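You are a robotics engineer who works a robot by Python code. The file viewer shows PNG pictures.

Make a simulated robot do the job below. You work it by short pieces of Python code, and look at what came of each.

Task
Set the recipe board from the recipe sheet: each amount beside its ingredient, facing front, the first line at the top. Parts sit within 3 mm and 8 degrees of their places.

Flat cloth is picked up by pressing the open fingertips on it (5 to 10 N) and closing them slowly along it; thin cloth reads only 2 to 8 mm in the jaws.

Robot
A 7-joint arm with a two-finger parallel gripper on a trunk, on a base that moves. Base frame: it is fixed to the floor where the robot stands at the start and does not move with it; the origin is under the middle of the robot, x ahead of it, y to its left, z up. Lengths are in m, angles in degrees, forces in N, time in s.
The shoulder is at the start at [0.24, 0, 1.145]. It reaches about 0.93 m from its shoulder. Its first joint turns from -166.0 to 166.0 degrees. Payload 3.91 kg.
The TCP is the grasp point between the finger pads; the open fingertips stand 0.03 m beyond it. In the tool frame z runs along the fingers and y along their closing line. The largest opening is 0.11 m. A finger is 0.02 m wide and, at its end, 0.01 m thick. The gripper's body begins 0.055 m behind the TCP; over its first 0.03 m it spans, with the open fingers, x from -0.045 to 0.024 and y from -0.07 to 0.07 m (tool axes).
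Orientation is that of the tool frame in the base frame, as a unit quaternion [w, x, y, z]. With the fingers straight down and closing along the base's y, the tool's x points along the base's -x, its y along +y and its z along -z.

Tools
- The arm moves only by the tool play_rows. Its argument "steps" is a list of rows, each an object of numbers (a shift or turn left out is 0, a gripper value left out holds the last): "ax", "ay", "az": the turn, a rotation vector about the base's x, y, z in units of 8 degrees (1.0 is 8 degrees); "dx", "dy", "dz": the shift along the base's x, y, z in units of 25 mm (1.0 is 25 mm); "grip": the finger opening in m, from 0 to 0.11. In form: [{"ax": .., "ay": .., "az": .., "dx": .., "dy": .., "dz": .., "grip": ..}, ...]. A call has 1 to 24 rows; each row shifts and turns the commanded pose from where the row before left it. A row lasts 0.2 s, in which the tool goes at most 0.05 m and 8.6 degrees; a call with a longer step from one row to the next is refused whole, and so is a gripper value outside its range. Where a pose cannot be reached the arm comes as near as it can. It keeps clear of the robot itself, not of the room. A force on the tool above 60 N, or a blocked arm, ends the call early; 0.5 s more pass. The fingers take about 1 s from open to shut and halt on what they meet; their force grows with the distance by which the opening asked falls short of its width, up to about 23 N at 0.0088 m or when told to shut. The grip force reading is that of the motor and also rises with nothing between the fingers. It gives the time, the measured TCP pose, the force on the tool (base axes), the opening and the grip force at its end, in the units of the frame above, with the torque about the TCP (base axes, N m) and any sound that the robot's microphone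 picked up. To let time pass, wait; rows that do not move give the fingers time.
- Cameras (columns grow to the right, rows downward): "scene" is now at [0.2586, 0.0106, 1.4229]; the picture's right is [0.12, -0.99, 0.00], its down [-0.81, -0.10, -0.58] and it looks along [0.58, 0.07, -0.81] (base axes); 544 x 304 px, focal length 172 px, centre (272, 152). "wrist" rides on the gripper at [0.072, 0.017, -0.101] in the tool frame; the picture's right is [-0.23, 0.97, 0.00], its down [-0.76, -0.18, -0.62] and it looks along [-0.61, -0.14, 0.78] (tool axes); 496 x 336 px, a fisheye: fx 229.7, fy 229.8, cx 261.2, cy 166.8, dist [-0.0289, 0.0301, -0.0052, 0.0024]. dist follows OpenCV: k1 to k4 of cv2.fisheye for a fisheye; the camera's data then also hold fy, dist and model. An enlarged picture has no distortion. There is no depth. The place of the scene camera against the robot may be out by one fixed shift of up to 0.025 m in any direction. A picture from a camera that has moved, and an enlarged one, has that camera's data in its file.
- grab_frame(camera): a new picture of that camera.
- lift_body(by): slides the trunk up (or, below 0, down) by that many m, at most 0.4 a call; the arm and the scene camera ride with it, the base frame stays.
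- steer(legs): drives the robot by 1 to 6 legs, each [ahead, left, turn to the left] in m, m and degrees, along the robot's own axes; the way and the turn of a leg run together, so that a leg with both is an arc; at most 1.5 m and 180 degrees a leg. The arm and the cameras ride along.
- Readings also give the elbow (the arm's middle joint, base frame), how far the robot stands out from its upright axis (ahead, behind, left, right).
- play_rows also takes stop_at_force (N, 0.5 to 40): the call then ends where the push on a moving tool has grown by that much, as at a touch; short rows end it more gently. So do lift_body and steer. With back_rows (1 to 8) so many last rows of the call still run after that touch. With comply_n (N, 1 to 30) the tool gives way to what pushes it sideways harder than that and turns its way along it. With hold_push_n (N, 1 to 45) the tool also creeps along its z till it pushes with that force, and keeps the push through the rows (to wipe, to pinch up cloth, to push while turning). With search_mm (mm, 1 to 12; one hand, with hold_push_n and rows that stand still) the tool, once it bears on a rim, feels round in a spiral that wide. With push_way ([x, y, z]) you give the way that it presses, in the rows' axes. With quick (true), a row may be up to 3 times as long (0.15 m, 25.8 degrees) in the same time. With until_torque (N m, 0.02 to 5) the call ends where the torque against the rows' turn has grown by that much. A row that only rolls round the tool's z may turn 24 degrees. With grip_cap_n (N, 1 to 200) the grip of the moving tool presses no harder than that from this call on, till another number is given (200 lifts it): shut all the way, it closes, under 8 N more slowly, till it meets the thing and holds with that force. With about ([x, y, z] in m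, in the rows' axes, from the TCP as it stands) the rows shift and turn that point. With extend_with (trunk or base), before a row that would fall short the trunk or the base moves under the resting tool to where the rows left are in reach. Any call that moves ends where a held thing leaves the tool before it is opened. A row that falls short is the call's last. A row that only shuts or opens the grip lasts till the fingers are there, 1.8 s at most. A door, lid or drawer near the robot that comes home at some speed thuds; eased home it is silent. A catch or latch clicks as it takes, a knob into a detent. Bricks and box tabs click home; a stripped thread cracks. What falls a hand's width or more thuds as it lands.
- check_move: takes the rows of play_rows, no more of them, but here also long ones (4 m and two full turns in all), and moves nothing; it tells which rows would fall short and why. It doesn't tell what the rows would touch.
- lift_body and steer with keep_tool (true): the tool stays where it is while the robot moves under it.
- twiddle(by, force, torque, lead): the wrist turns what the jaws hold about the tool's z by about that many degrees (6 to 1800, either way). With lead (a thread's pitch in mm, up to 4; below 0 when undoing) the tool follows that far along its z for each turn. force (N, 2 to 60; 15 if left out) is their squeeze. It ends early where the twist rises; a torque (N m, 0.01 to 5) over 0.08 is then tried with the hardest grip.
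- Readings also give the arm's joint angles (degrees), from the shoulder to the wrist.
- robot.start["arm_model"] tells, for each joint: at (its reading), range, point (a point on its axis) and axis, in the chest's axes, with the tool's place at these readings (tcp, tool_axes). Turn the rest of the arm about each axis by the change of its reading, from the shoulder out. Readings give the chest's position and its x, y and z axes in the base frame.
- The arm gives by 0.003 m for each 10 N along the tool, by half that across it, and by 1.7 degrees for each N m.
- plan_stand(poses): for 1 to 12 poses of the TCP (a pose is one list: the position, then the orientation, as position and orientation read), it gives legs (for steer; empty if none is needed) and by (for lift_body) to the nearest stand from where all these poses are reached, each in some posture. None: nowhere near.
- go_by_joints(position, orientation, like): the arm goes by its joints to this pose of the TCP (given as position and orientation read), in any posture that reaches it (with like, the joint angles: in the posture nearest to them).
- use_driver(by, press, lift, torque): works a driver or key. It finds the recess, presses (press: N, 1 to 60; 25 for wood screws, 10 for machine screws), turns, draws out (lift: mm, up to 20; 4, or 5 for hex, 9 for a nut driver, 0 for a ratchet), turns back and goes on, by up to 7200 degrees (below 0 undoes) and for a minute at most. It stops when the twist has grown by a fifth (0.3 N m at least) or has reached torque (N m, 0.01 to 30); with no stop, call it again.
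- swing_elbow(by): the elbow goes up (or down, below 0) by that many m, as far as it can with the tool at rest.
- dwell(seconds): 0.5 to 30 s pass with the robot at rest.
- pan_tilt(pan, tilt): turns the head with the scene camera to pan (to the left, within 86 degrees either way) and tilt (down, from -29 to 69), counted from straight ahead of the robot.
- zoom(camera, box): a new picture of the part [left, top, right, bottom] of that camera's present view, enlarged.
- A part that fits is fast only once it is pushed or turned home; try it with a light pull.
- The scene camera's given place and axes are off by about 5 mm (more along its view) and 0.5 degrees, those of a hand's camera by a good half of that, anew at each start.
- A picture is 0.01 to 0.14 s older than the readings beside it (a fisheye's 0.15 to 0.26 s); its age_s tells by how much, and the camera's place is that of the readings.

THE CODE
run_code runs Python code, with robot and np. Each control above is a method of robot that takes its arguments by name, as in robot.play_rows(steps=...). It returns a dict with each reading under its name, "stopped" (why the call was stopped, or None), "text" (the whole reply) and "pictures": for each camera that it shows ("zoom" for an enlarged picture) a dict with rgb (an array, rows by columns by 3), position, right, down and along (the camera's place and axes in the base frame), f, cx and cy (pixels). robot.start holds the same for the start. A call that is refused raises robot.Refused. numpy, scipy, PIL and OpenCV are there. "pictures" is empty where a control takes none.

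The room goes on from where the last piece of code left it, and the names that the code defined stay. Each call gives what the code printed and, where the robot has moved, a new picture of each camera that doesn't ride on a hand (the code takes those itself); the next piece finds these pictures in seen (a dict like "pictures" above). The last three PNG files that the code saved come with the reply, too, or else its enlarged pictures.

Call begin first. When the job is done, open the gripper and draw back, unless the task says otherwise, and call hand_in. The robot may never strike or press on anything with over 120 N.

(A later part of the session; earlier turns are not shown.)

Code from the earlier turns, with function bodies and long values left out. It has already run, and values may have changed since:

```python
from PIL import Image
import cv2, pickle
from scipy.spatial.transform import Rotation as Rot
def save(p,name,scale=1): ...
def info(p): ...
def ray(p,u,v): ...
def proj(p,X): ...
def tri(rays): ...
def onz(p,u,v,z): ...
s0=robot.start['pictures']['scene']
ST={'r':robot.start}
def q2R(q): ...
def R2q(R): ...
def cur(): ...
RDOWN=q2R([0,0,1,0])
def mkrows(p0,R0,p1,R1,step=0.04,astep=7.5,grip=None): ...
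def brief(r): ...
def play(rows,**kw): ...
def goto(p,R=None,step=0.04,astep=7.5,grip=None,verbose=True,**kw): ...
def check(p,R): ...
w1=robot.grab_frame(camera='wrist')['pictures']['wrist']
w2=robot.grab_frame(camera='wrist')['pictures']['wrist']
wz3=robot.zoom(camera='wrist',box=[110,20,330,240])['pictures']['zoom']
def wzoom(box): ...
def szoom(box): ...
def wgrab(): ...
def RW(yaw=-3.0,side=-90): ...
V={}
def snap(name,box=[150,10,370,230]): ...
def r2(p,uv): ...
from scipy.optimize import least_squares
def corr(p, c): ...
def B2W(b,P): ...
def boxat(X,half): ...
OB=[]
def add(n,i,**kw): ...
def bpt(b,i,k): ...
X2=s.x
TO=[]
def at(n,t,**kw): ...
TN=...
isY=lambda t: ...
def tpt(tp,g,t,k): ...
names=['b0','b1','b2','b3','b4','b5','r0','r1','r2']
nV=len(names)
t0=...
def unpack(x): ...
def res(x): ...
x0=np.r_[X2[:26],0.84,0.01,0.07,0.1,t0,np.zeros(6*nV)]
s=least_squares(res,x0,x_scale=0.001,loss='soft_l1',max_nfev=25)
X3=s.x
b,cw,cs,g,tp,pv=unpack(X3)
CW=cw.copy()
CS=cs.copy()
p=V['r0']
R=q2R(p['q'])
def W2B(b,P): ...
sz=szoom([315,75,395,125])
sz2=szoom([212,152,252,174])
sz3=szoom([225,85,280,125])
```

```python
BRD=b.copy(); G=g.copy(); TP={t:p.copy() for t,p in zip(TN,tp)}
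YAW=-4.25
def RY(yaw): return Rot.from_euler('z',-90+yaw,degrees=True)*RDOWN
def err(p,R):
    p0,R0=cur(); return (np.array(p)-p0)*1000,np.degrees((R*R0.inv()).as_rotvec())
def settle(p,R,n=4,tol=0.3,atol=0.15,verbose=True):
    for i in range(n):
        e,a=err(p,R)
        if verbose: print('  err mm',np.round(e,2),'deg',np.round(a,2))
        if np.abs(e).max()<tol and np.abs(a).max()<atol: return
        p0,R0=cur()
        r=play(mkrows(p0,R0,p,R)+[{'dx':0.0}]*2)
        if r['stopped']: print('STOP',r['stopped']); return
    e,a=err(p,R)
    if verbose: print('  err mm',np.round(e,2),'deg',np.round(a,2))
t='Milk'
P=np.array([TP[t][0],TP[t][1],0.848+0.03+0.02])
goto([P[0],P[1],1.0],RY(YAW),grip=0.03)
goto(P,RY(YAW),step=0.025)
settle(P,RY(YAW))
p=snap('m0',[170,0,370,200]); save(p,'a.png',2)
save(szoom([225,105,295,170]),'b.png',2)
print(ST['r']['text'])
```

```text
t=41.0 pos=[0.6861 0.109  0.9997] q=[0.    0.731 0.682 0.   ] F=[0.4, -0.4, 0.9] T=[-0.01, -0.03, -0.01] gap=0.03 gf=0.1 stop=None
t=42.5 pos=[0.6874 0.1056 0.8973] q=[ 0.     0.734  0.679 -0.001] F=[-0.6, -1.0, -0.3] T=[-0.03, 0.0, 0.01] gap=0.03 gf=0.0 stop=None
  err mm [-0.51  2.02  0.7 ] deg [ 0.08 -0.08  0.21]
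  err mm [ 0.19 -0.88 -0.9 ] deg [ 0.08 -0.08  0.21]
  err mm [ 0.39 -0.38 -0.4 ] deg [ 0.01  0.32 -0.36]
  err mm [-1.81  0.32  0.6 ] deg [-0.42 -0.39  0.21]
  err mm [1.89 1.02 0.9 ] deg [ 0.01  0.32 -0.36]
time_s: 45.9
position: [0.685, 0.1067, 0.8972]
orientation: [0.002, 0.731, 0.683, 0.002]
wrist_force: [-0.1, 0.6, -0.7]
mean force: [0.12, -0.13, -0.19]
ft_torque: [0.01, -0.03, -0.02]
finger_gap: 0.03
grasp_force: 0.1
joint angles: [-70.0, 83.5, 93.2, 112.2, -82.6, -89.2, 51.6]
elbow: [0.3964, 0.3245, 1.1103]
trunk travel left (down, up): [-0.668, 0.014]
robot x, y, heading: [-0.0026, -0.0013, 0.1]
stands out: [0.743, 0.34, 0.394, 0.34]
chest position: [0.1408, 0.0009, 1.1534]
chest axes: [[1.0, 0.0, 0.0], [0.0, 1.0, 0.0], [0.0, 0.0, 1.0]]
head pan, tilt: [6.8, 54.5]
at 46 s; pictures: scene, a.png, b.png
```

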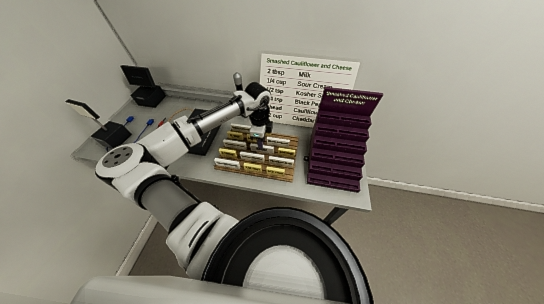

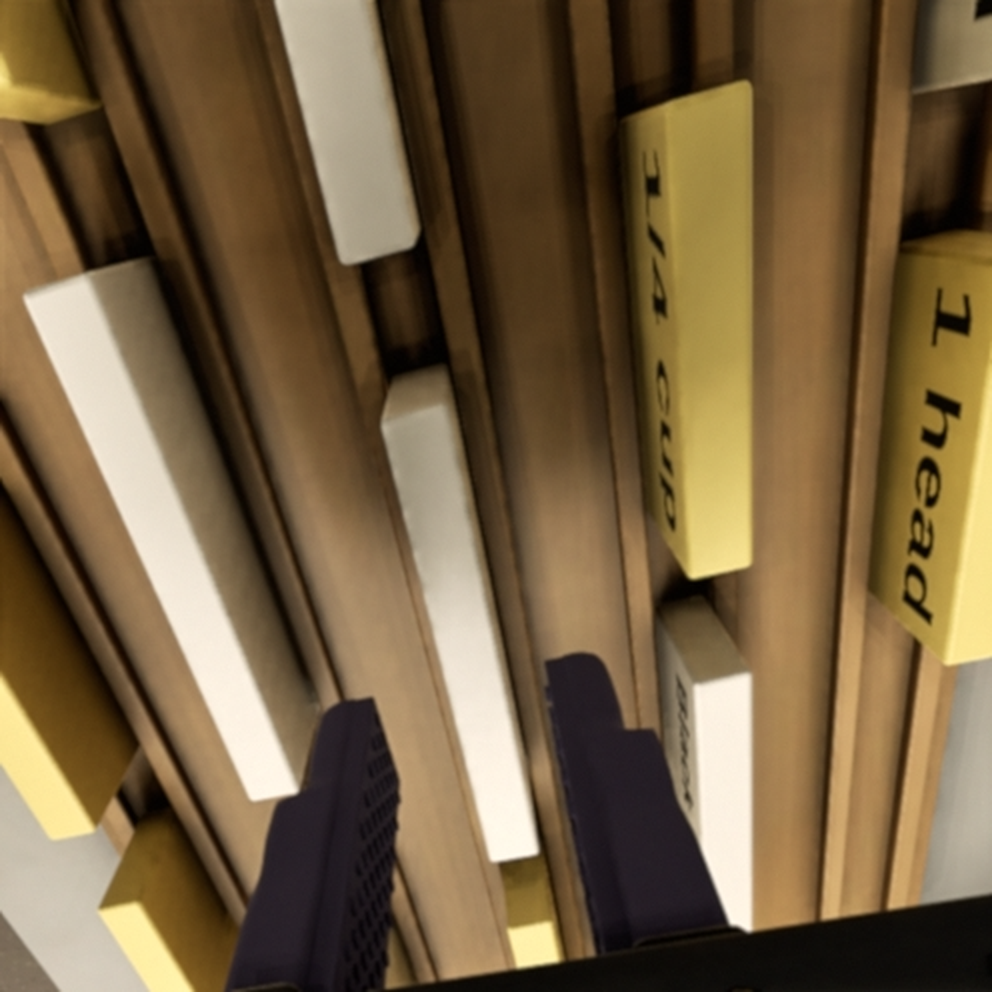

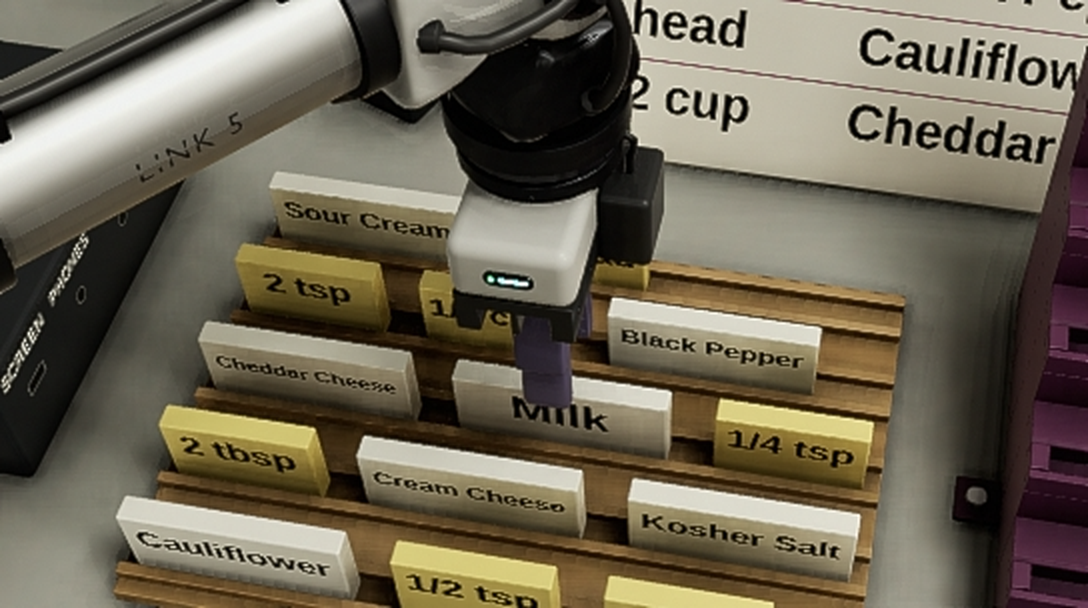

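```python
for n in names+['m0']:
    p=V[n]; R=q2R(p['q']); print(n,R.inv().apply(p['position']-p['tcp']),R.inv().apply(p['along']),R.inv().apply(p['right']))
def gray(p): return cv2.cvtColor(p['rgb'],cv2.COLOR_RGB2GRAY).astype(np.float32)
ref=wzoom([220,40,320,120]); 
win=cv2.createHanningWindow((496,496),cv2.CV_32F)
for k,d in enumerate([(0,0,0),(1,0,0),(-1,0,0),(0,1,0),(0,-1,0),(0,0,1),(0,0,0.2),(0.1,0,0)]):
    d=np.array(d)*0.2
    row=dict(dx=float(d[0]),dy=float(d[1]),dz=float(d[2])); back={k_:-v for k_,v in row.items()}
    r=play([row,{'dx':0.0},{'dx':0.0},back,{'dx':0.0},{'dx':0.0},{'dx':0.0}])
    p=wzoom([220,40,320,120])
    sh,_=cv2.phaseCorrelate(gray(ref),gray(p),win)
    print(d,np.array(r['position']),np.round(np.degrees((q2R(r['orientation'])*RY(YAW).inv()).as_rotvec()),2),'cam',p['position'],'shift mm',np.round(np.array(sh)/p['f']*170,2))
```

```text
b0 [ 0.0725  0.0168 -0.0997] [-0.6092 -0.1438  0.7798] [-0.2284  0.9735  0.0011]
b1 [ 0.0723  0.0161 -0.0986] [-0.6074 -0.141   0.7818] [-0.227   0.9739 -0.0006]
b2 [ 0.073   0.0172 -0.1013] [-0.6054 -0.1436  0.7828] [-0.2287  0.9735  0.0016]
b3 [ 0.0705  0.0179 -0.0991] [-0.6064 -0.1387  0.783 ] [-0.226   0.9741 -0.0024]
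b4 [ 0.0751  0.0177 -0.0997] [-0.6061 -0.1428  0.7824] [-0.228   0.9737  0.0012]
b5 [ 0.0717  0.0153 -0.0982] [-0.6062 -0.1426  0.7824] [-0.2295  0.9733 -0.0003]
r0 [ 0.0717  0.0165 -0.101 ] [-0.6085 -0.144   0.7803] [-0.2318  0.9728 -0.0013]
r1 [ 0.0724  0.0163 -0.0997] [-0.6084 -0.1385  0.7816] [-0.2281  0.9736 -0.0051]
r2 [ 0.0729  0.0175 -0.1006] [-0.6077 -0.1442  0.781 ] [-0.2269  0.9739  0.0032]
m0 [ 0.0718  0.0177 -0.0998] [-0.6076 -0.142   0.7815] [-0.2285  0.9736 -0.0007]
[0. 0. 0.] [0.685  0.1067 0.8972] [-0.01 -0.32  0.36] cam [0.707  0.1772 0.9971] shift mm [ 0.02 -0.  ]
[0.2 0.  0. ] [0.6852 0.1075 0.8983] [-0.01 -0.32  0.36] cam [0.7063 0.1807 0.9986] shift mm [0.44 0.94]
[-0.2  0.   0. ] [0.6854 0.107  0.8983] [-0.01 -0.32  0.36] cam [0.7066 0.1802 0.9985] shift mm [0.03 0.08]
[0.  0.2 0. ] [0.6847 0.1077 0.8983] [-0.01 -0.32  0.36] cam [0.7059 0.1808 0.9985] shift mm [1.1 1. ]
[ 0.  -0.2  0. ] [0.6848 0.1073 0.8983] [-0.01 -0.32  0.36] cam [0.7059 0.1805 0.9985] shift mm [0.8 0.5]
[0.  0.  0.2] [0.6851 0.1079 0.8987] [-0.01 -0.32  0.36] cam [0.7056 0.1785 0.9982] shift mm [1.36 1.68]
[0.   0.   0.04] [0.6854 0.1069 0.8988] [-0.01 -0.32  0.36] cam [0.7064 0.1782 0.9997] shift mm [-0.18  0.9 ]
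[0.02 0.   0.  ] [0.6853 0.1073 0.8984] [-0.01 -0.32  0.36] cam [0.7063 0.1787 0.9992] shift mm [0.03 1.67]
at 58 s; pictures: scene, 092_zoom.png, 094_zoom.png, 096_zoom.png
```

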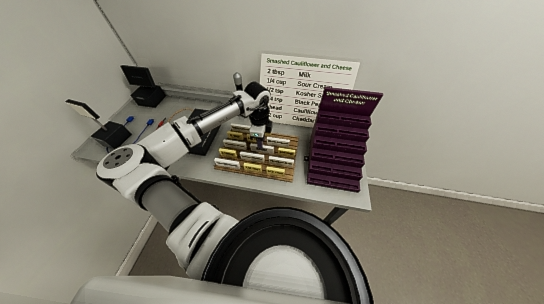

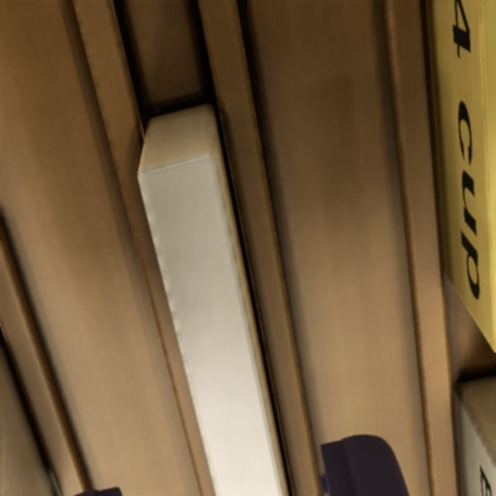

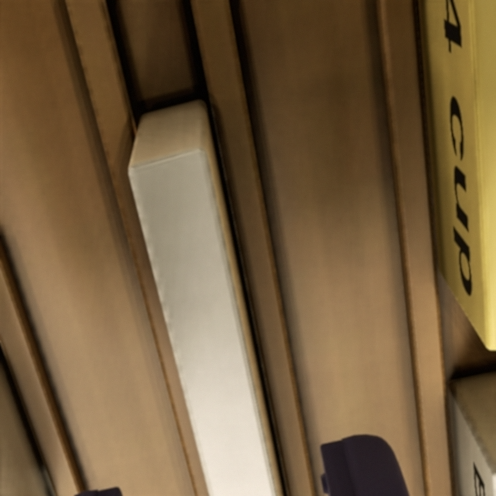

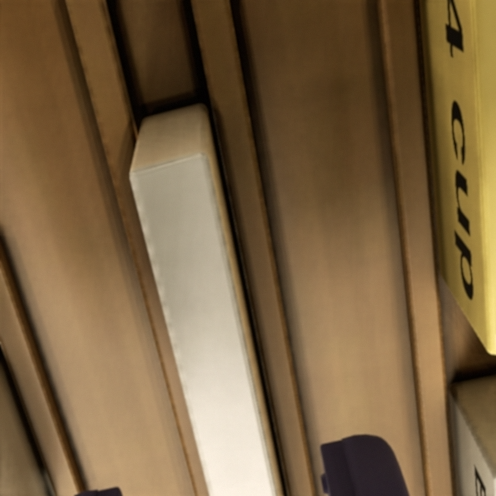

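```python
from scipy.ndimage import map_coordinates, gaussian_filter
def lum(p): 
    a=p['rgb'].astype(np.float32); return gaussian_filter(np.log(a.mean(2)+12),0.8)
def find_edges(p,L,segs,N,ns=None,thr=0.012,mask=None):
    # segs: (A,B,brightdir or None); returns list of (seg index, frac, uv, normal)
    out=[]; H,W=L.shape
    for si,(A,B,bd) in enumerate(segs):
        a,b_=proj(p,np.array([A,B])); l=np.linalg.norm(b_-a)
        if not np.isfinite(l) or l<2: continue
        n=int(np.clip(l/4,3,ns or 25)); tt=(b_-a)/l; nn=np.array([-tt[1],tt[0]])
        for f in (np.arange(n)+0.5)/n:
            X=A+(B-A)*f; c=proj(p,X)[0]
            if min(c[0],c[1],W-c[0],H-c[1])<N+3: continue
            if mask is not None and mask[int(c[1]),int(c[0])]: continue
            ss=np.arange(-N,N+0.01,0.25)
            prof=np.mean([map_coordinates(L,[c[1]-0.5+ss*nn[1]+o*tt[1],c[0]-0.5+ss*nn[0]+o*tt[0]],order=1,mode='nearest') for o in (-1,0,1)],0)
            gr=gaussian_filter(np.gradient(prof,0.25),2)
            if bd is None: gr=np.abs(gr)
            else: gr=gr*np.sign((proj(p,X+0.0005*np.array(bd))[0]-c)@nn)
            k=np.argmax(gr*np.exp(-0.5*(ss/(1.2*N))**2))
            while 0<k<len(ss)-1 and max(gr[k-1],gr[k+1])>gr[k]: k=k-1 if gr[k-1]>gr[k+1] else k+1
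            if k in (0,len(ss)-1) or gr[k]<thr: continue
            out.append((si,f,c+ss[k]*nn,nn))
    return out
def fit_edges(p,model,x0,sig,Ns=(10,6,3,2),mask=None,L=None,thr=0.012):
    # model(x)-> (camera, segs)
    L=lum(p) if L is None else L
    x=np.array(x0,float); x0=x.copy(); sig=np.array(sig)
    for N in Ns:
        c,segs=model(x); E=find_edges(c,L,segs,N,mask=mask,thr=thr)
        si=np.array([e[0] for e in E]); f=np.array([e[1] for e in E])[:,None]; uv=np.array([e[2] for e in E]); nn=np.array([e[3] for e in E])
        def rs(x):
            c,segs=model(x); A=np.array([s_[0] for s_ in segs])[si]; B=np.array([s_[1] for s_ in segs])[si]
            e=((proj(c,A+(B-A)*f)-uv)*nn).sum(1)/max(0.5,N/6)
            e=np.sign(e)*np.sqrt(np.log1p(e**2))
            return np.r_[e,(x-x0)/sig]
        s_=least_squares(rs,x,x_scale=sig,max_nfev=30); x=s_.x
    return x,E,np.sqrt(np.mean(s_.fun[:len(E)]**2))
def draw(p,items,name,scale=2,gain=1.0):
    im=cv2.resize(np.clip(p['rgb']*gain,0,255).astype(np.uint8),None,fx=scale,fy=scale,interpolation=cv2.INTER_CUBIC)
    for c,segs,E,col in items:
        for A,B,_ in segs:
            a,b_=proj(c,np.array([A,B]))*scale-0.5
            if np.abs(np.r_[a,b_]).max()<1e4: cv2.line(im,tuple(int(v*16) for v in a),tuple(int(v*16) for v in b_),col,1,cv2.LINE_AA,4)
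        for e in E or []: cv2.circle(im,tuple(int(v) for v in e[2]*scale),1,(255,0,0),-1)
    Image.fromarray(im).save(name)
def lum_lin(p): return gaussian_filter(p['rgb'].astype(np.float32).mean(2)/128,0.8)
def tile_top_segs(x,t,z=None):
    g_=[G[0] if z is None else z,G[1],G[2],G[3]]
    c={k:tpt(x,g_,t,k) for k in ('FL','BL','FR','BR')}
    return [(c['FL'],c['FR'],(1,0,0)),(c['BL'],c['BR'],(-1,0,0)),(c['FL'],c['BL'],(0,-1,0)),(c['FR'],c['BR'],(0,1,0))]
# camera fixed in the tool: mean of the readings, with the fitted correction
ps=[];Ms=[]
for n in names+['m0']:
    p=V[n]; R=q2R(p['q']); pc=corr(p,CW); ps.append(R.inv().apply(pc['position']-p['tcp'])); Ms.append(R.inv()*Rot.from_matrix(np.c_[pc['right'],pc['down'],pc['along']]))
CAMP=np.mean(ps,0); CAMR=Rot.concatenate(Ms).mean(); print(CAMP,CAMR.as_matrix())
def camat(p,pos,R):
    q=dict(p); q['position']=np.array(pos)+R.apply(CAMP); q['right'],q['down'],q['along']=(R*CAMR).as_matrix().T; return q
p=snap('m1',[190,20,360,190])
c=camat(p,p['tcp'],q2R(p['q']))
x,E,rms=fit_edges(p,lambda x:(c,tile_top_segs(x,'Milk')),TP['Milk'],[0.003,0.003,0.02],L=lum_lin(p))
print(x,TP['Milk'],rms,p['tcp'])
draw(p,[(c,tile_top_segs(x,'Milk'),E,(0,255,0))],'a.png')
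```

```text
[ 0.0802  0.0139 -0.1069] [[-0.2278 -0.762  -0.6062]
 [ 0.9737 -0.1781 -0.142 ]
 [ 0.0003 -0.6227  0.7825]]
[ 0.6868  0.1078 -0.0733] [ 0.6869  0.1076 -0.0762] 0.8211699567961805 [0.6853 0.1074 0.8984]
at 58 s; pictures: scene, a.png
```

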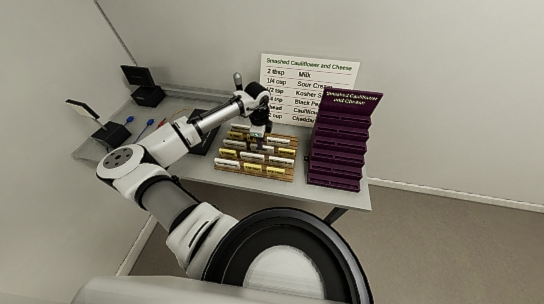

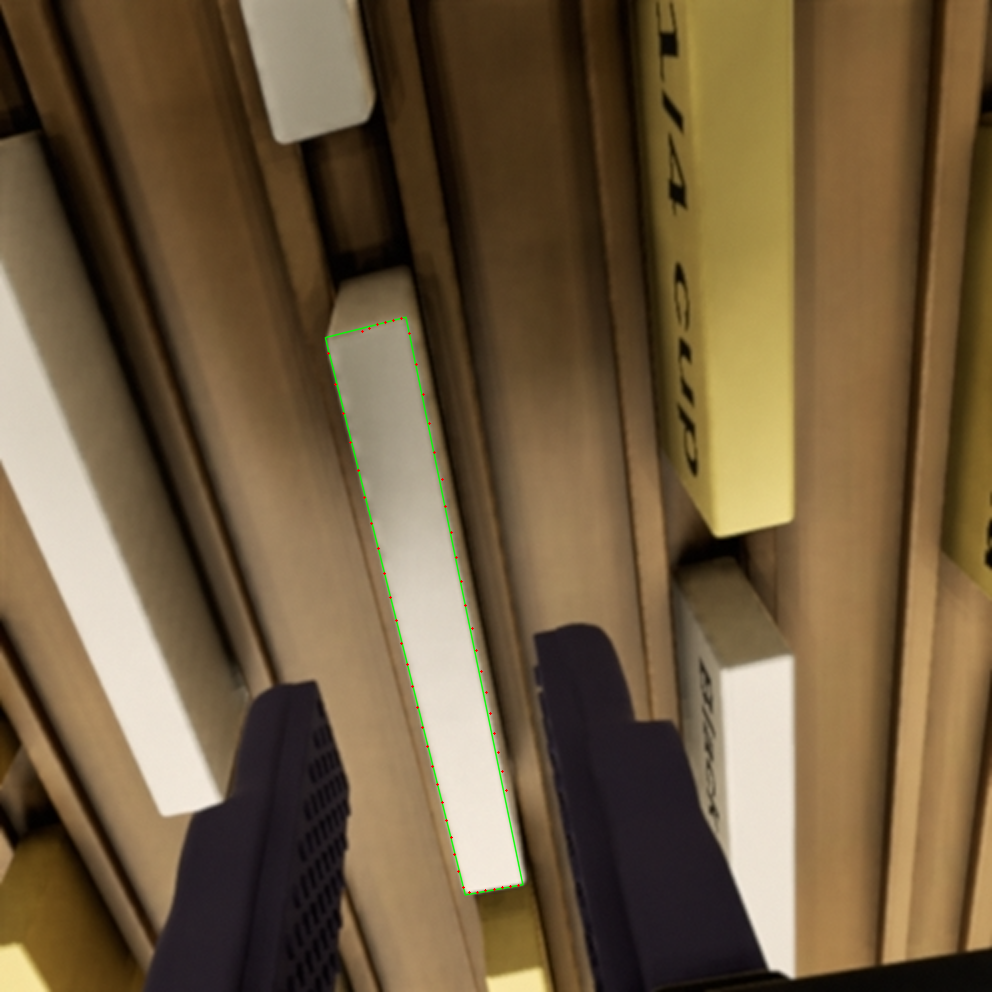

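```python
CMD={'p':np.array([0.6853,0.1074,0.8984]),'R':RY(YAW+0.1)}
def upd(r,p,R,w=0.3):
    pm,Rm=np.array(r['position']),q2R(r['orientation'])
    if r['stopped'] or np.linalg.norm(pm-p)>0.005: CMD['p']=pm; CMD['R']=R if (Rm*R.inv()).magnitude()<0.02 else Rm
    else: CMD['p']=p+w*(pm-p); CMD['R']=Rot.from_rotvec(0.5*w*(Rm*R.inv()).as_rotvec())*R
def mv(p,R=None,step=0.04,astep=7.5,grip=None,w=0.3,tail=0,verbose=True,**kw):
    R=CMD['R'] if R is None else R; p=np.array(p,float)
    r=play(mkrows(CMD['p'],CMD['R'],p,R,step,astep,grip)+[{'dx':0.0}]*tail,**kw); upd(r,p,R,w)
    if verbose or r['stopped']: print(brief(r))
    return r
def rel(d,dR=None,**kw):
    kw.setdefault('w',0.0)
    return mv(CMD['p']+np.array(d),CMD['R'] if dR is None else dR*CMD['R'],**kw)
def grip(g_,**kw):
    r=play([{'grip':float(g_)}],**kw); print(brief(r)); return r
def look(box,dw=0.5):
    r=robot.dwell(seconds=dw); ST['r']=r
    p=wzoom(box); return camat(p,CMD['p'],CMD['R'])
ZT=G[0]
def above_tile(t):
    P=np.array([TP[t][0],TP[t][1],ZT+0.05])
    mv([P[0],P[1],max(CMD['p'][2],P[2]+0.02)],RY(YAW),grip=0.028,verbose=False)
    mv(P,RY(YAW),step=0.025)
    c=look([190,20,360,190])
    x,E,rms=fit_edges(c,lambda x:(c,tile_top_segs(x,t)),TP[t],[0.003,0.003,0.02],L=lum_lin(c))
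    print(t,'seen',x[:2],np.degrees(x[2]),'prior',TP[t][:2],'rms',rms,len(E))
    draw(c,[(c,tile_top_segs(x,t),E,(0,255,0))],'a.png')
    return x
t='Cheddar Cheese'
x=above_tile(t)
r=mv([x[0],x[1],ZT+0.015],step=0.012,stop_at_force=4,w=0)
c=look([190,20,360,190]); save(c,'b.png',2)
```

```text
t=60.4 pos=[0.6962 0.2293 0.8964] q=[0.002 0.732 0.682 0.   ] F=[-0.5, 0.0, 0.7] T=[0.0, 0.0, 0.02] gap=0.0281 gf=0.1 stop=None
Cheddar Cheese seen [0.6957 0.2302] -4.417057096168131 prior [0.6959 0.229 ] rms 0.84997488339278 59
t=62.6 pos=[0.6966 0.2318 0.8626] q=[0.003 0.732 0.682 0.001] F=[0.3, 0.2, -0.2] T=[0.0, -0.03, 0.0] gap=0.0281 gf=0.0 stop=None
at 63 s; pictures: scene, a.png, b.png
```

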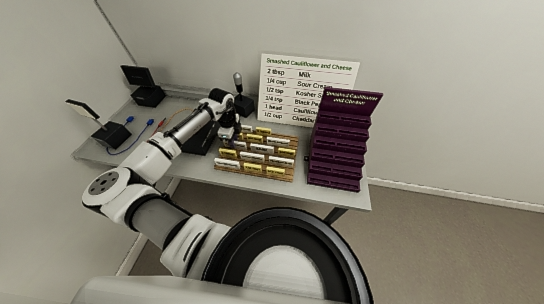

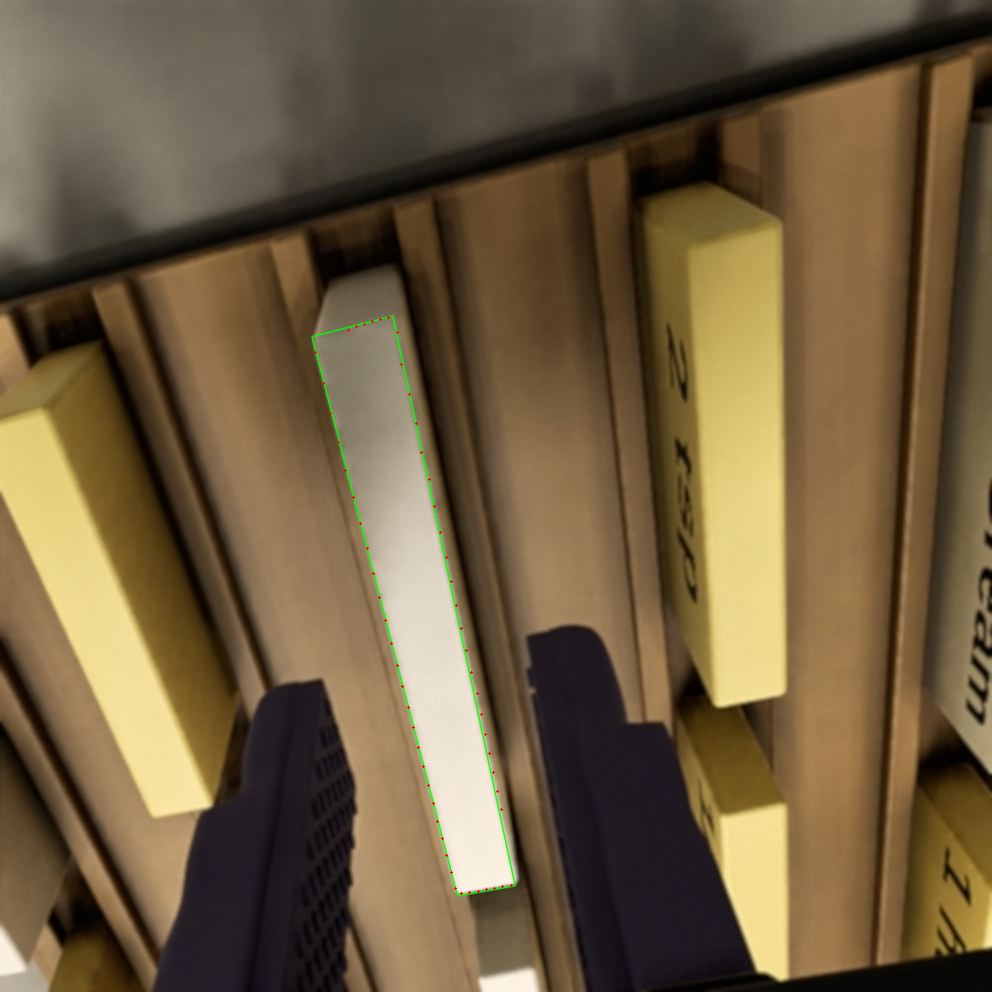

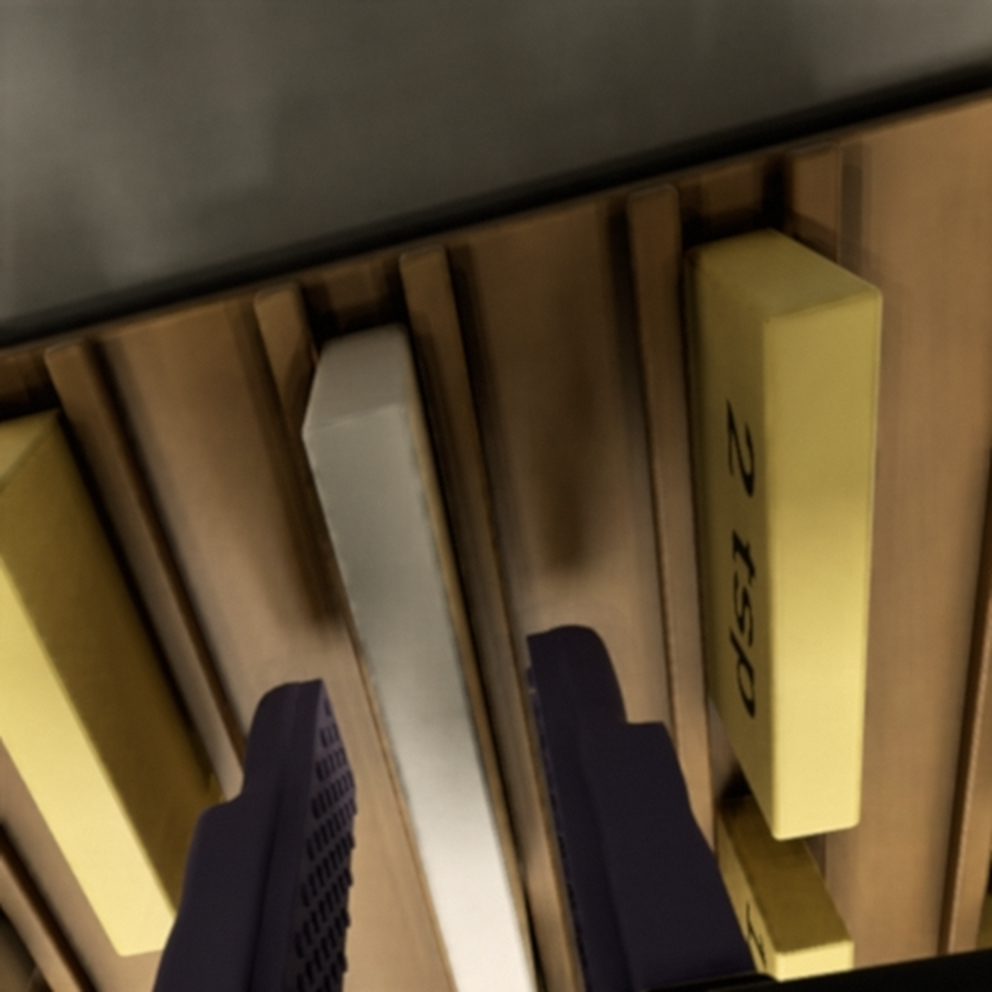

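```python
r=grip(0.0)
r=robot.dwell(seconds=0.6); print(brief(r), r.get('mean force'))
rel([0,0,0.015],step=0.005)
rel([0,0,0.06],step=0.02)
c=look([190,20,360,210]); H0=c; save(c,'a.png',2)
print(ST['r']['text'])
P=CMD['p']; u,v=proj(corr(seen['scene'],CS),P+[0,0,-0.035])[0]
sz=szoom([int(u-45),int(v-28),int(u+45),int(v+22)]); save(sz,'b.png',2)
```

```text
t=64.1 pos=[0.6965 0.2317 0.8626] q=[ 0.002  0.734  0.679 -0.001] F=[0.0, -0.1, 0.1] T=[0.03, 0.0, -0.03] gap=0.0111 gf=22.9 stop=None
t=64.7 pos=[0.6965 0.2317 0.8626] q=[ 0.002  0.734  0.679 -0.001] F=[0.9, -0.5, -0.4] T=[0.0, 0.0, 0.01] gap=0.0111 gf=22.9 stop=None [-0.38, -0.12, -0.14]
t=65.9 pos=[0.6974 0.2318 0.88  ] q=[ 0.002  0.734  0.679 -0.001] F=[0.1, -0.2, -0.8] T=[0.01, 0.02, -0.01] gap=0.0111 gf=23.3 stop=None
t=67.5 pos=[0.6971 0.2285 0.9394] q=[ 0.002  0.734  0.679 -0.001] F=[0.5, 0.4, -0.1] T=[0.01, -0.02, 0.01] gap=0.0 gf=17.9 stop=stopped in row 4: the held thing left the tool; the commanded pose is now the measured one
time_s: 68.0
position: [0.6971, 0.2286, 0.9393]
orientation: [0.002, 0.734, 0.679, -0.001]
wrist_force: [1.0, -0.1, -0.1]
mean force: [0.34, 0.4, -0.27]
ft_torque: [-0.01, 0.0, 0.01]
finger_gap: 0.0
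grasp_force: 18.1
joint angles: [-77.4, 84.0, 86.4, 101.4, -84.9, -94.4, 70.9]
elbow: [0.3515, 0.3445, 1.121]
trunk travel left (down, up): [-0.668, 0.014]
robot x, y, heading: [-0.0026, -0.0013, 0.1]
stands out: [0.754, 0.34, 0.409, 0.34]
chest position: [0.1408, 0.0009, 1.1534]
chest axes: [[1.0, 0.0, 0.0], [0.0, 1.0, 0.0], [0.0, 0.0, 1.0]]
head pan, tilt: [6.8, 54.5]
at 68 s; pictures: scene, a.png, b.png
```

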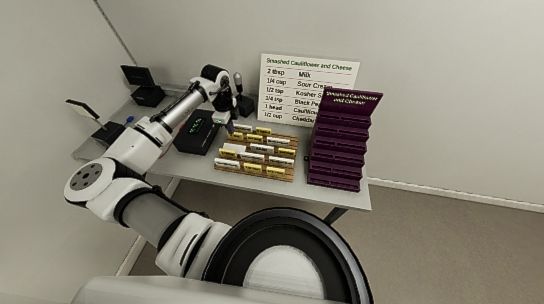

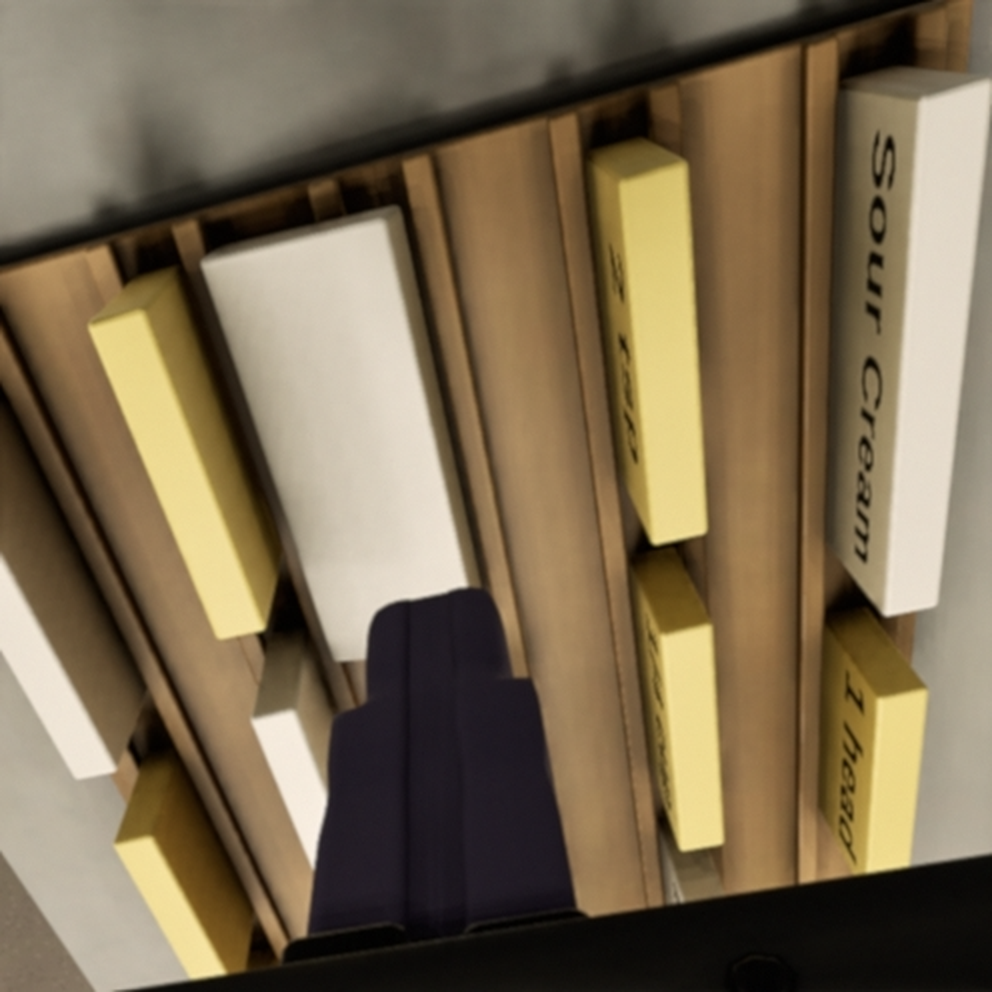

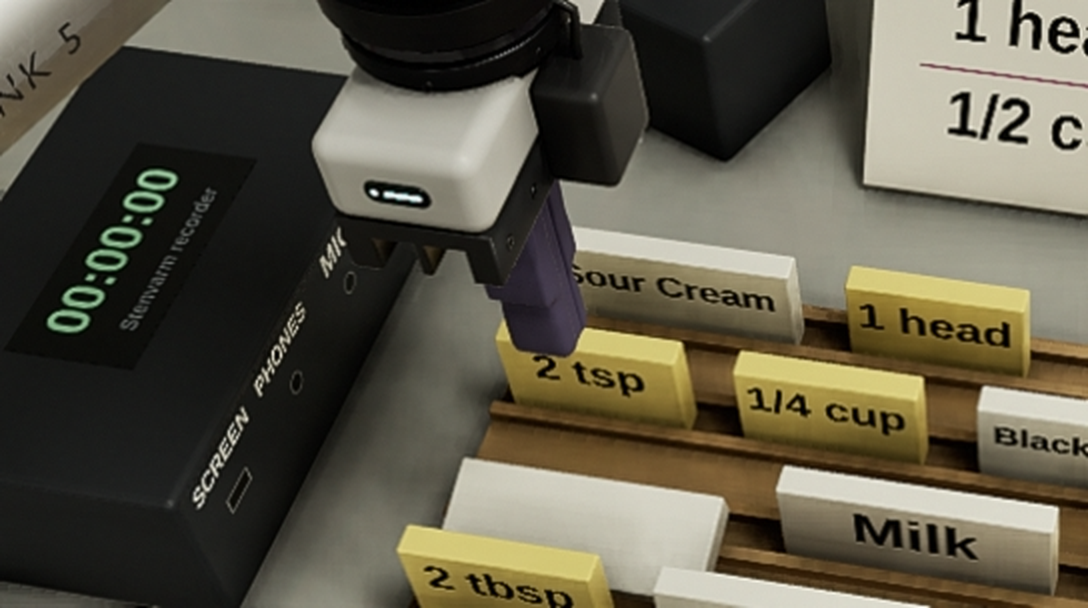

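```python
F0=H0
grip(0.06)
c=look([190,20,360,210]); F1=c; save(c,'a.png',2)
mv([0.66,0.20,0.99],RY(YAW))
mv([0.66,0.20,0.99],RW(side=0))
Rt=Rot.from_euler('y',-15,degrees=True)*RW(side=0)
mv([0.68,0.22,0.95],Rt)
c=look([170,0,370,170]); F2=c; save(c,'b.png',2)
P=CMD['p']; u,v=proj(corr(seen['scene'],CS),np.array([0.68,0.22,0.86]))[0]
sz=szoom([int(u-40),int(v-25),int(u+40),int(v+20)]); save(sz,'c.png',2); F3=sz
```

```text
t=69.2 pos=[0.6971 0.2286 0.9393] q=[ 0.002  0.734  0.679 -0.001] F=[-0.3, 0.8, 0.0] T=[-0.05, 0.03, 0.03] gap=0.0594 gf=0.1 stop=None
t=70.6 pos=[0.6591 0.2012 0.9908] q=[ 0.002  0.734  0.679 -0.001] F=[-0.4, 0.5, -0.1] T=[0.05, -0.01, 0.05] gap=0.0594 gf=0.1 stop=None
t=73.5 pos=[0.6593 0.1999 0.9899] q=[0.003 0.031 1.    0.003] F=[-0.6, -0.3, 0.7] T=[0.01, 0.02, -0.03] gap=0.0594 gf=0.1 stop=None
t=74.4 pos=[0.6788 0.2214 0.9507] q=[0.131 0.029 0.991 0.004] F=[0.8, 0.2, 0.4] T=[0.0, -0.02, 0.0] gap=0.0594 gf=0.1 stop=None
at 75 s; pictures: scene, a.png, b.png, c.png
```

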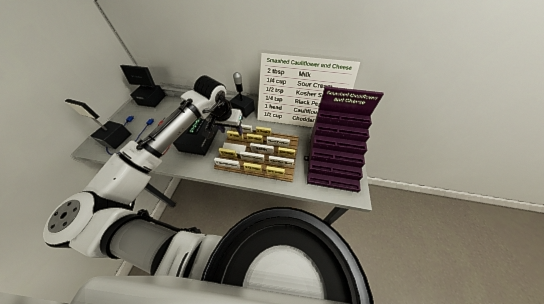

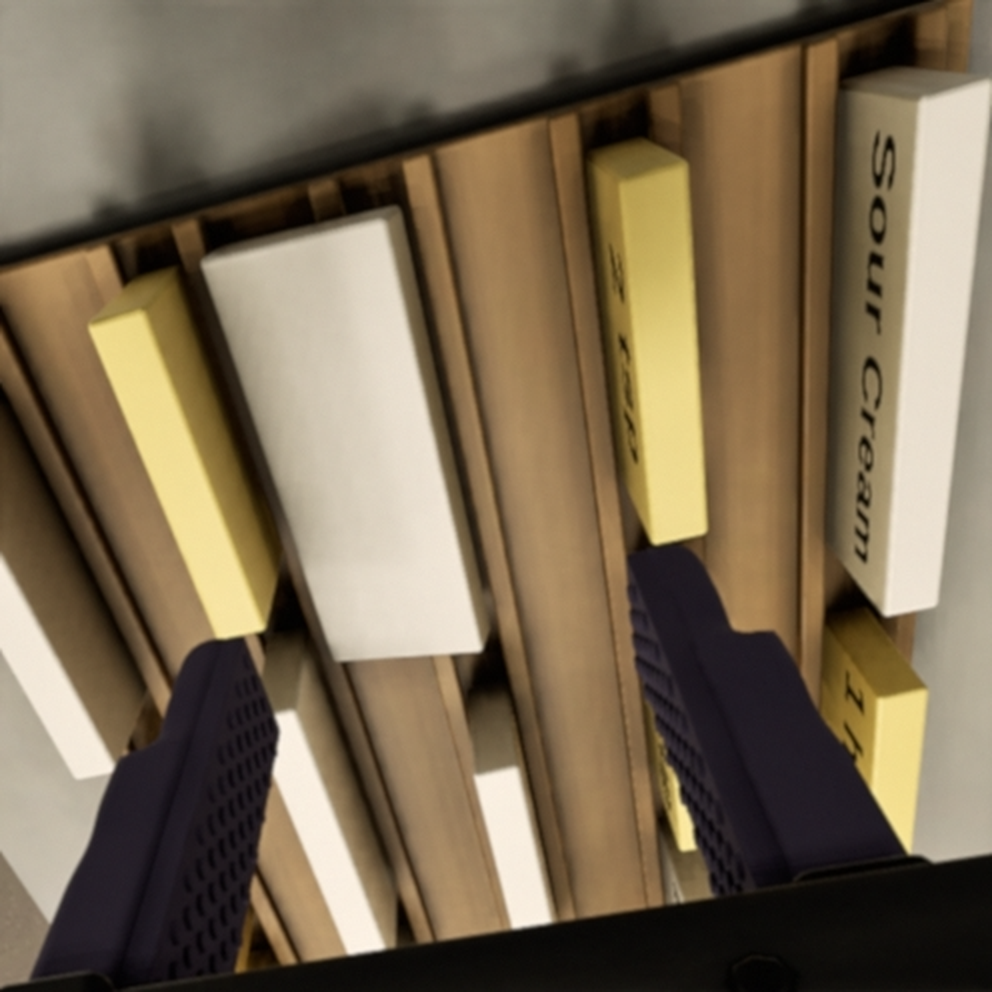

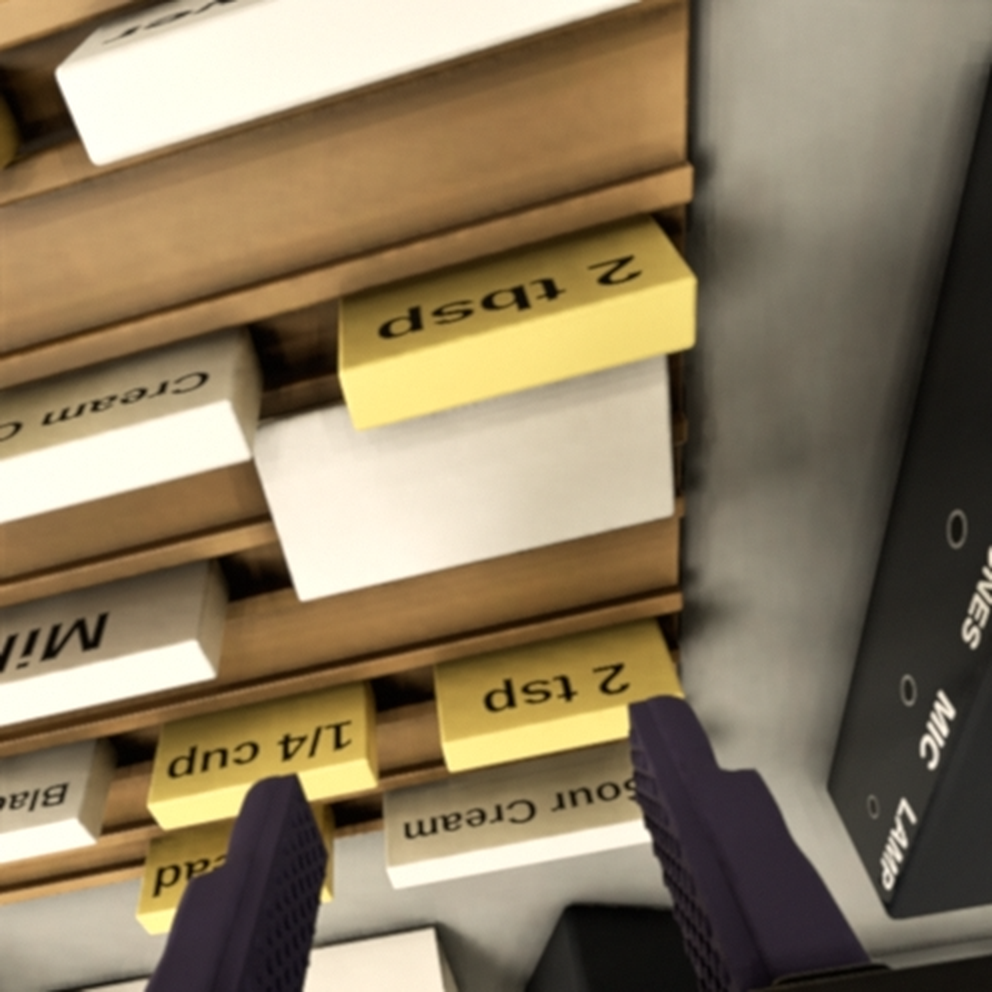

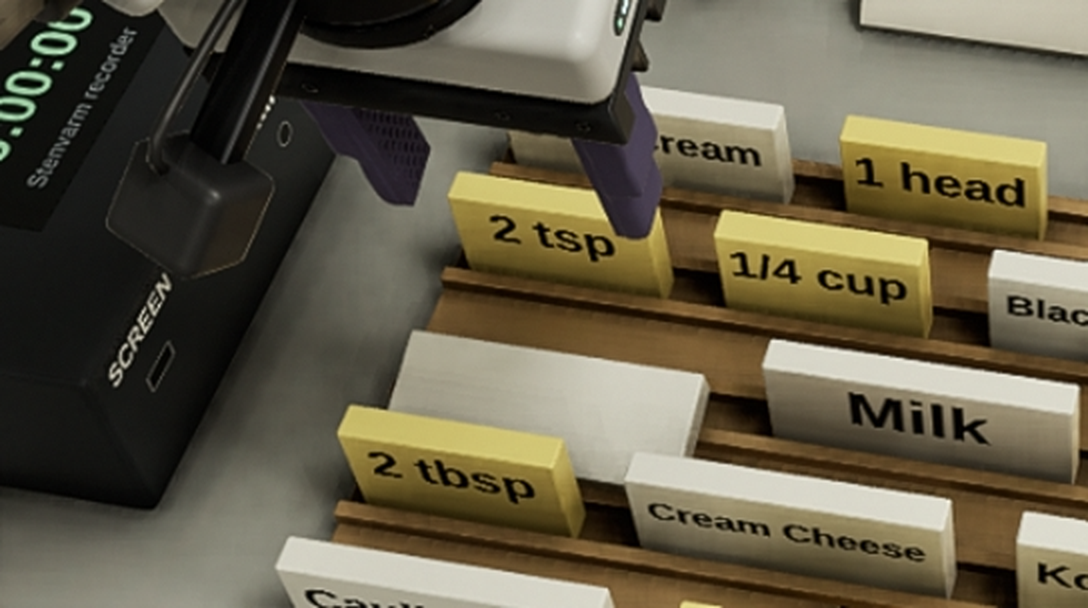

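```python
F3c=corr(F3,CS)
BL=tri([r2(F1,(386,217)),r2(F2,(673,517)),r2(F3c,(413,331))]); BR=tri([r2(F1,(481,651)),r2(F2,(301,601)),r2(F3c,(702,373))]); FR=tri([r2(F1,(338,662)),r2(F2,(256,422))])
print(BL,BR,FR,np.linalg.norm(BL[0]-BR[0]),np.linalg.norm(FR[0]-BR[0]))
print('rail1 front top left', tri([r2(F1,(86,250)),r2(F2,(693,168)),r2(F3c,(334,515))]))
print('rail3 front top left', tri([r2(F1,(549,120)),r2(F2,(683,597)),r2(F3c,(441,280))]))
print('2tbsp bottom FL', tri([r2(F2,(651,217)),r2(F3c,(362,505))]))
print('2 tsp top FL',tri([r2(F1,(620,181)),r2(F3c,(447,194))]))
```

```text
(array([0.7028, 0.2796, 0.8274]), [0.0002965979087660694, 0.00021498340846162265, 8.902834197756869e-05]) (array([0.6953, 0.1807, 0.8281]), [0.00020961541089557767, 0.00046575423596526233, 0.0003303877936517441]) (array([0.6555, 0.1841, 0.816 ]), [0.0018879480438160937, 0.0018879480438160796]) 0.09926687590695328 0.04169878985427235
rail1 front top left (array([0.6385, 0.2911, 0.8112]), [0.00011237543986810153, 0.0002519279224697727, 0.0002107216459205678])
rail3 front top left (array([0.7381, 0.2838, 0.8119]), [0.0004490495785203426, 0.000556410259170661, 0.0004932486240905101])
2tbsp bottom FL (array([0.6431, 0.2822, 0.8125]), [0.0006594680333854333, 0.000659468033385339])
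2 tsp top FL (array([0.7447, 0.2752, 0.8486]), [0.00048589747829426606, 0.00048589747829455105])
at 75 s; pictures: none, as the robot has not moved
```

```python
mv([0.62,0.23,0.97],RW(side=0),verbose=False)
mv([0.60,0.235,0.95],RY(YAW))
t='Cauliflower'
x=above_tile(t)
r=mv([x[0],x[1],ZT+0.008],step=0.012,stop_at_force=4,w=0)
r=grip(0.0)
BOX=[215,50,325,160]
c0=look(BOX); 
rel([0,0,0.004],step=0.002)
ims=[c0['rgb']]
for k in range(3):
    c=look(BOX,dw=[0.5,2,4][k]); ims.append(c['rgb']); print(brief(ST['r']),ST['r'].get('mean force'))
Image.fromarray(np.vstack([np.hstack(ims[:2]),np.hstack(ims[2:])])).save('b.png')
roi=(slice(60,300),slice(120,260))
for im in ims[1:]:
    a=cv2.cvtColor(ims[0],cv2.COLOR_RGB2GRAY).astype(np.float32); b_=cv2.cvtColor(im,cv2.COLOR_RGB2GRAY).astype(np.float32)
    print(np.abs(a-b_)[roi].mean())
```

```text
t=78.9 pos=[0.5997 0.2365 0.9507] q=[0.002 0.736 0.677 0.   ] F=[0.3, 1.0, -0.5] T=[-0.04, -0.03, -0.01] gap=0.0594 gf=0.0 stop=None
t=80.8 pos=[0.5973 0.2373 0.897 ] q=[ 0.003  0.732  0.681 -0.001] F=[0.3, 0.4, 0.3] T=[-0.02, -0.03, -0.01] gap=0.0286 gf=0.1 stop=None
Cauliflower seen [0.5966 0.238 ] -4.4027324666370165 prior [0.5967 0.2363] rms 0.9185397927900905 62
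t=83.4 pos=[0.596  0.2397 0.8571] q=[ 0.003  0.732  0.681 -0.001] F=[-0.2, -0.5, -0.6] T=[0.04, -0.05, -0.02] gap=0.0286 gf=0.0 stop=None
t=84.2 pos=[0.596  0.2397 0.857 ] q=[ 0.003  0.732  0.681 -0.001] F=[0.6, -0.1, -0.2] T=[0.01, 0.04, -0.02] gap=0.0108 gf=22.6 stop=None
t=85.6 pos=[0.5974 0.2388 0.8599] q=[0.002 0.732 0.681 0.   ] F=[0.3, 1.0, -0.5] T=[0.0, 0.03, 0.04] gap=0.0107 gf=22.9 stop=None
t=86.1 pos=[0.5973 0.2388 0.8599] q=[ 0.003  0.732  0.681 -0.001] F=[-0.5, -0.5, -0.4] T=[0.02, 0.03, -0.02] gap=0.0107 gf=23.1 stop=None [-0.04, -0.12, -0.73]
t=88.1 pos=[0.5973 0.2388 0.8598] q=[ 0.003  0.732  0.681 -0.001] F=[-1.2, -1.6, -1.5] T=[0.03, -0.02, -0.03] gap=0.0107 gf=23.2 stop=None [-0.09, -0.13, -0.64]
t=92.1 pos=[0.5973 0.2388 0.8598] q=[ 0.003  0.732  0.681 -0.001] F=[0.0, -0.3, -0.7] T=[0.0, 0.03, 0.03] gap=0.0107 gf=22.9 stop=None [0.1, 0.06, -0.48]
12.793184
4.8331547
4.5029464
at 92 s; pictures: scene, a.png, b.png
```

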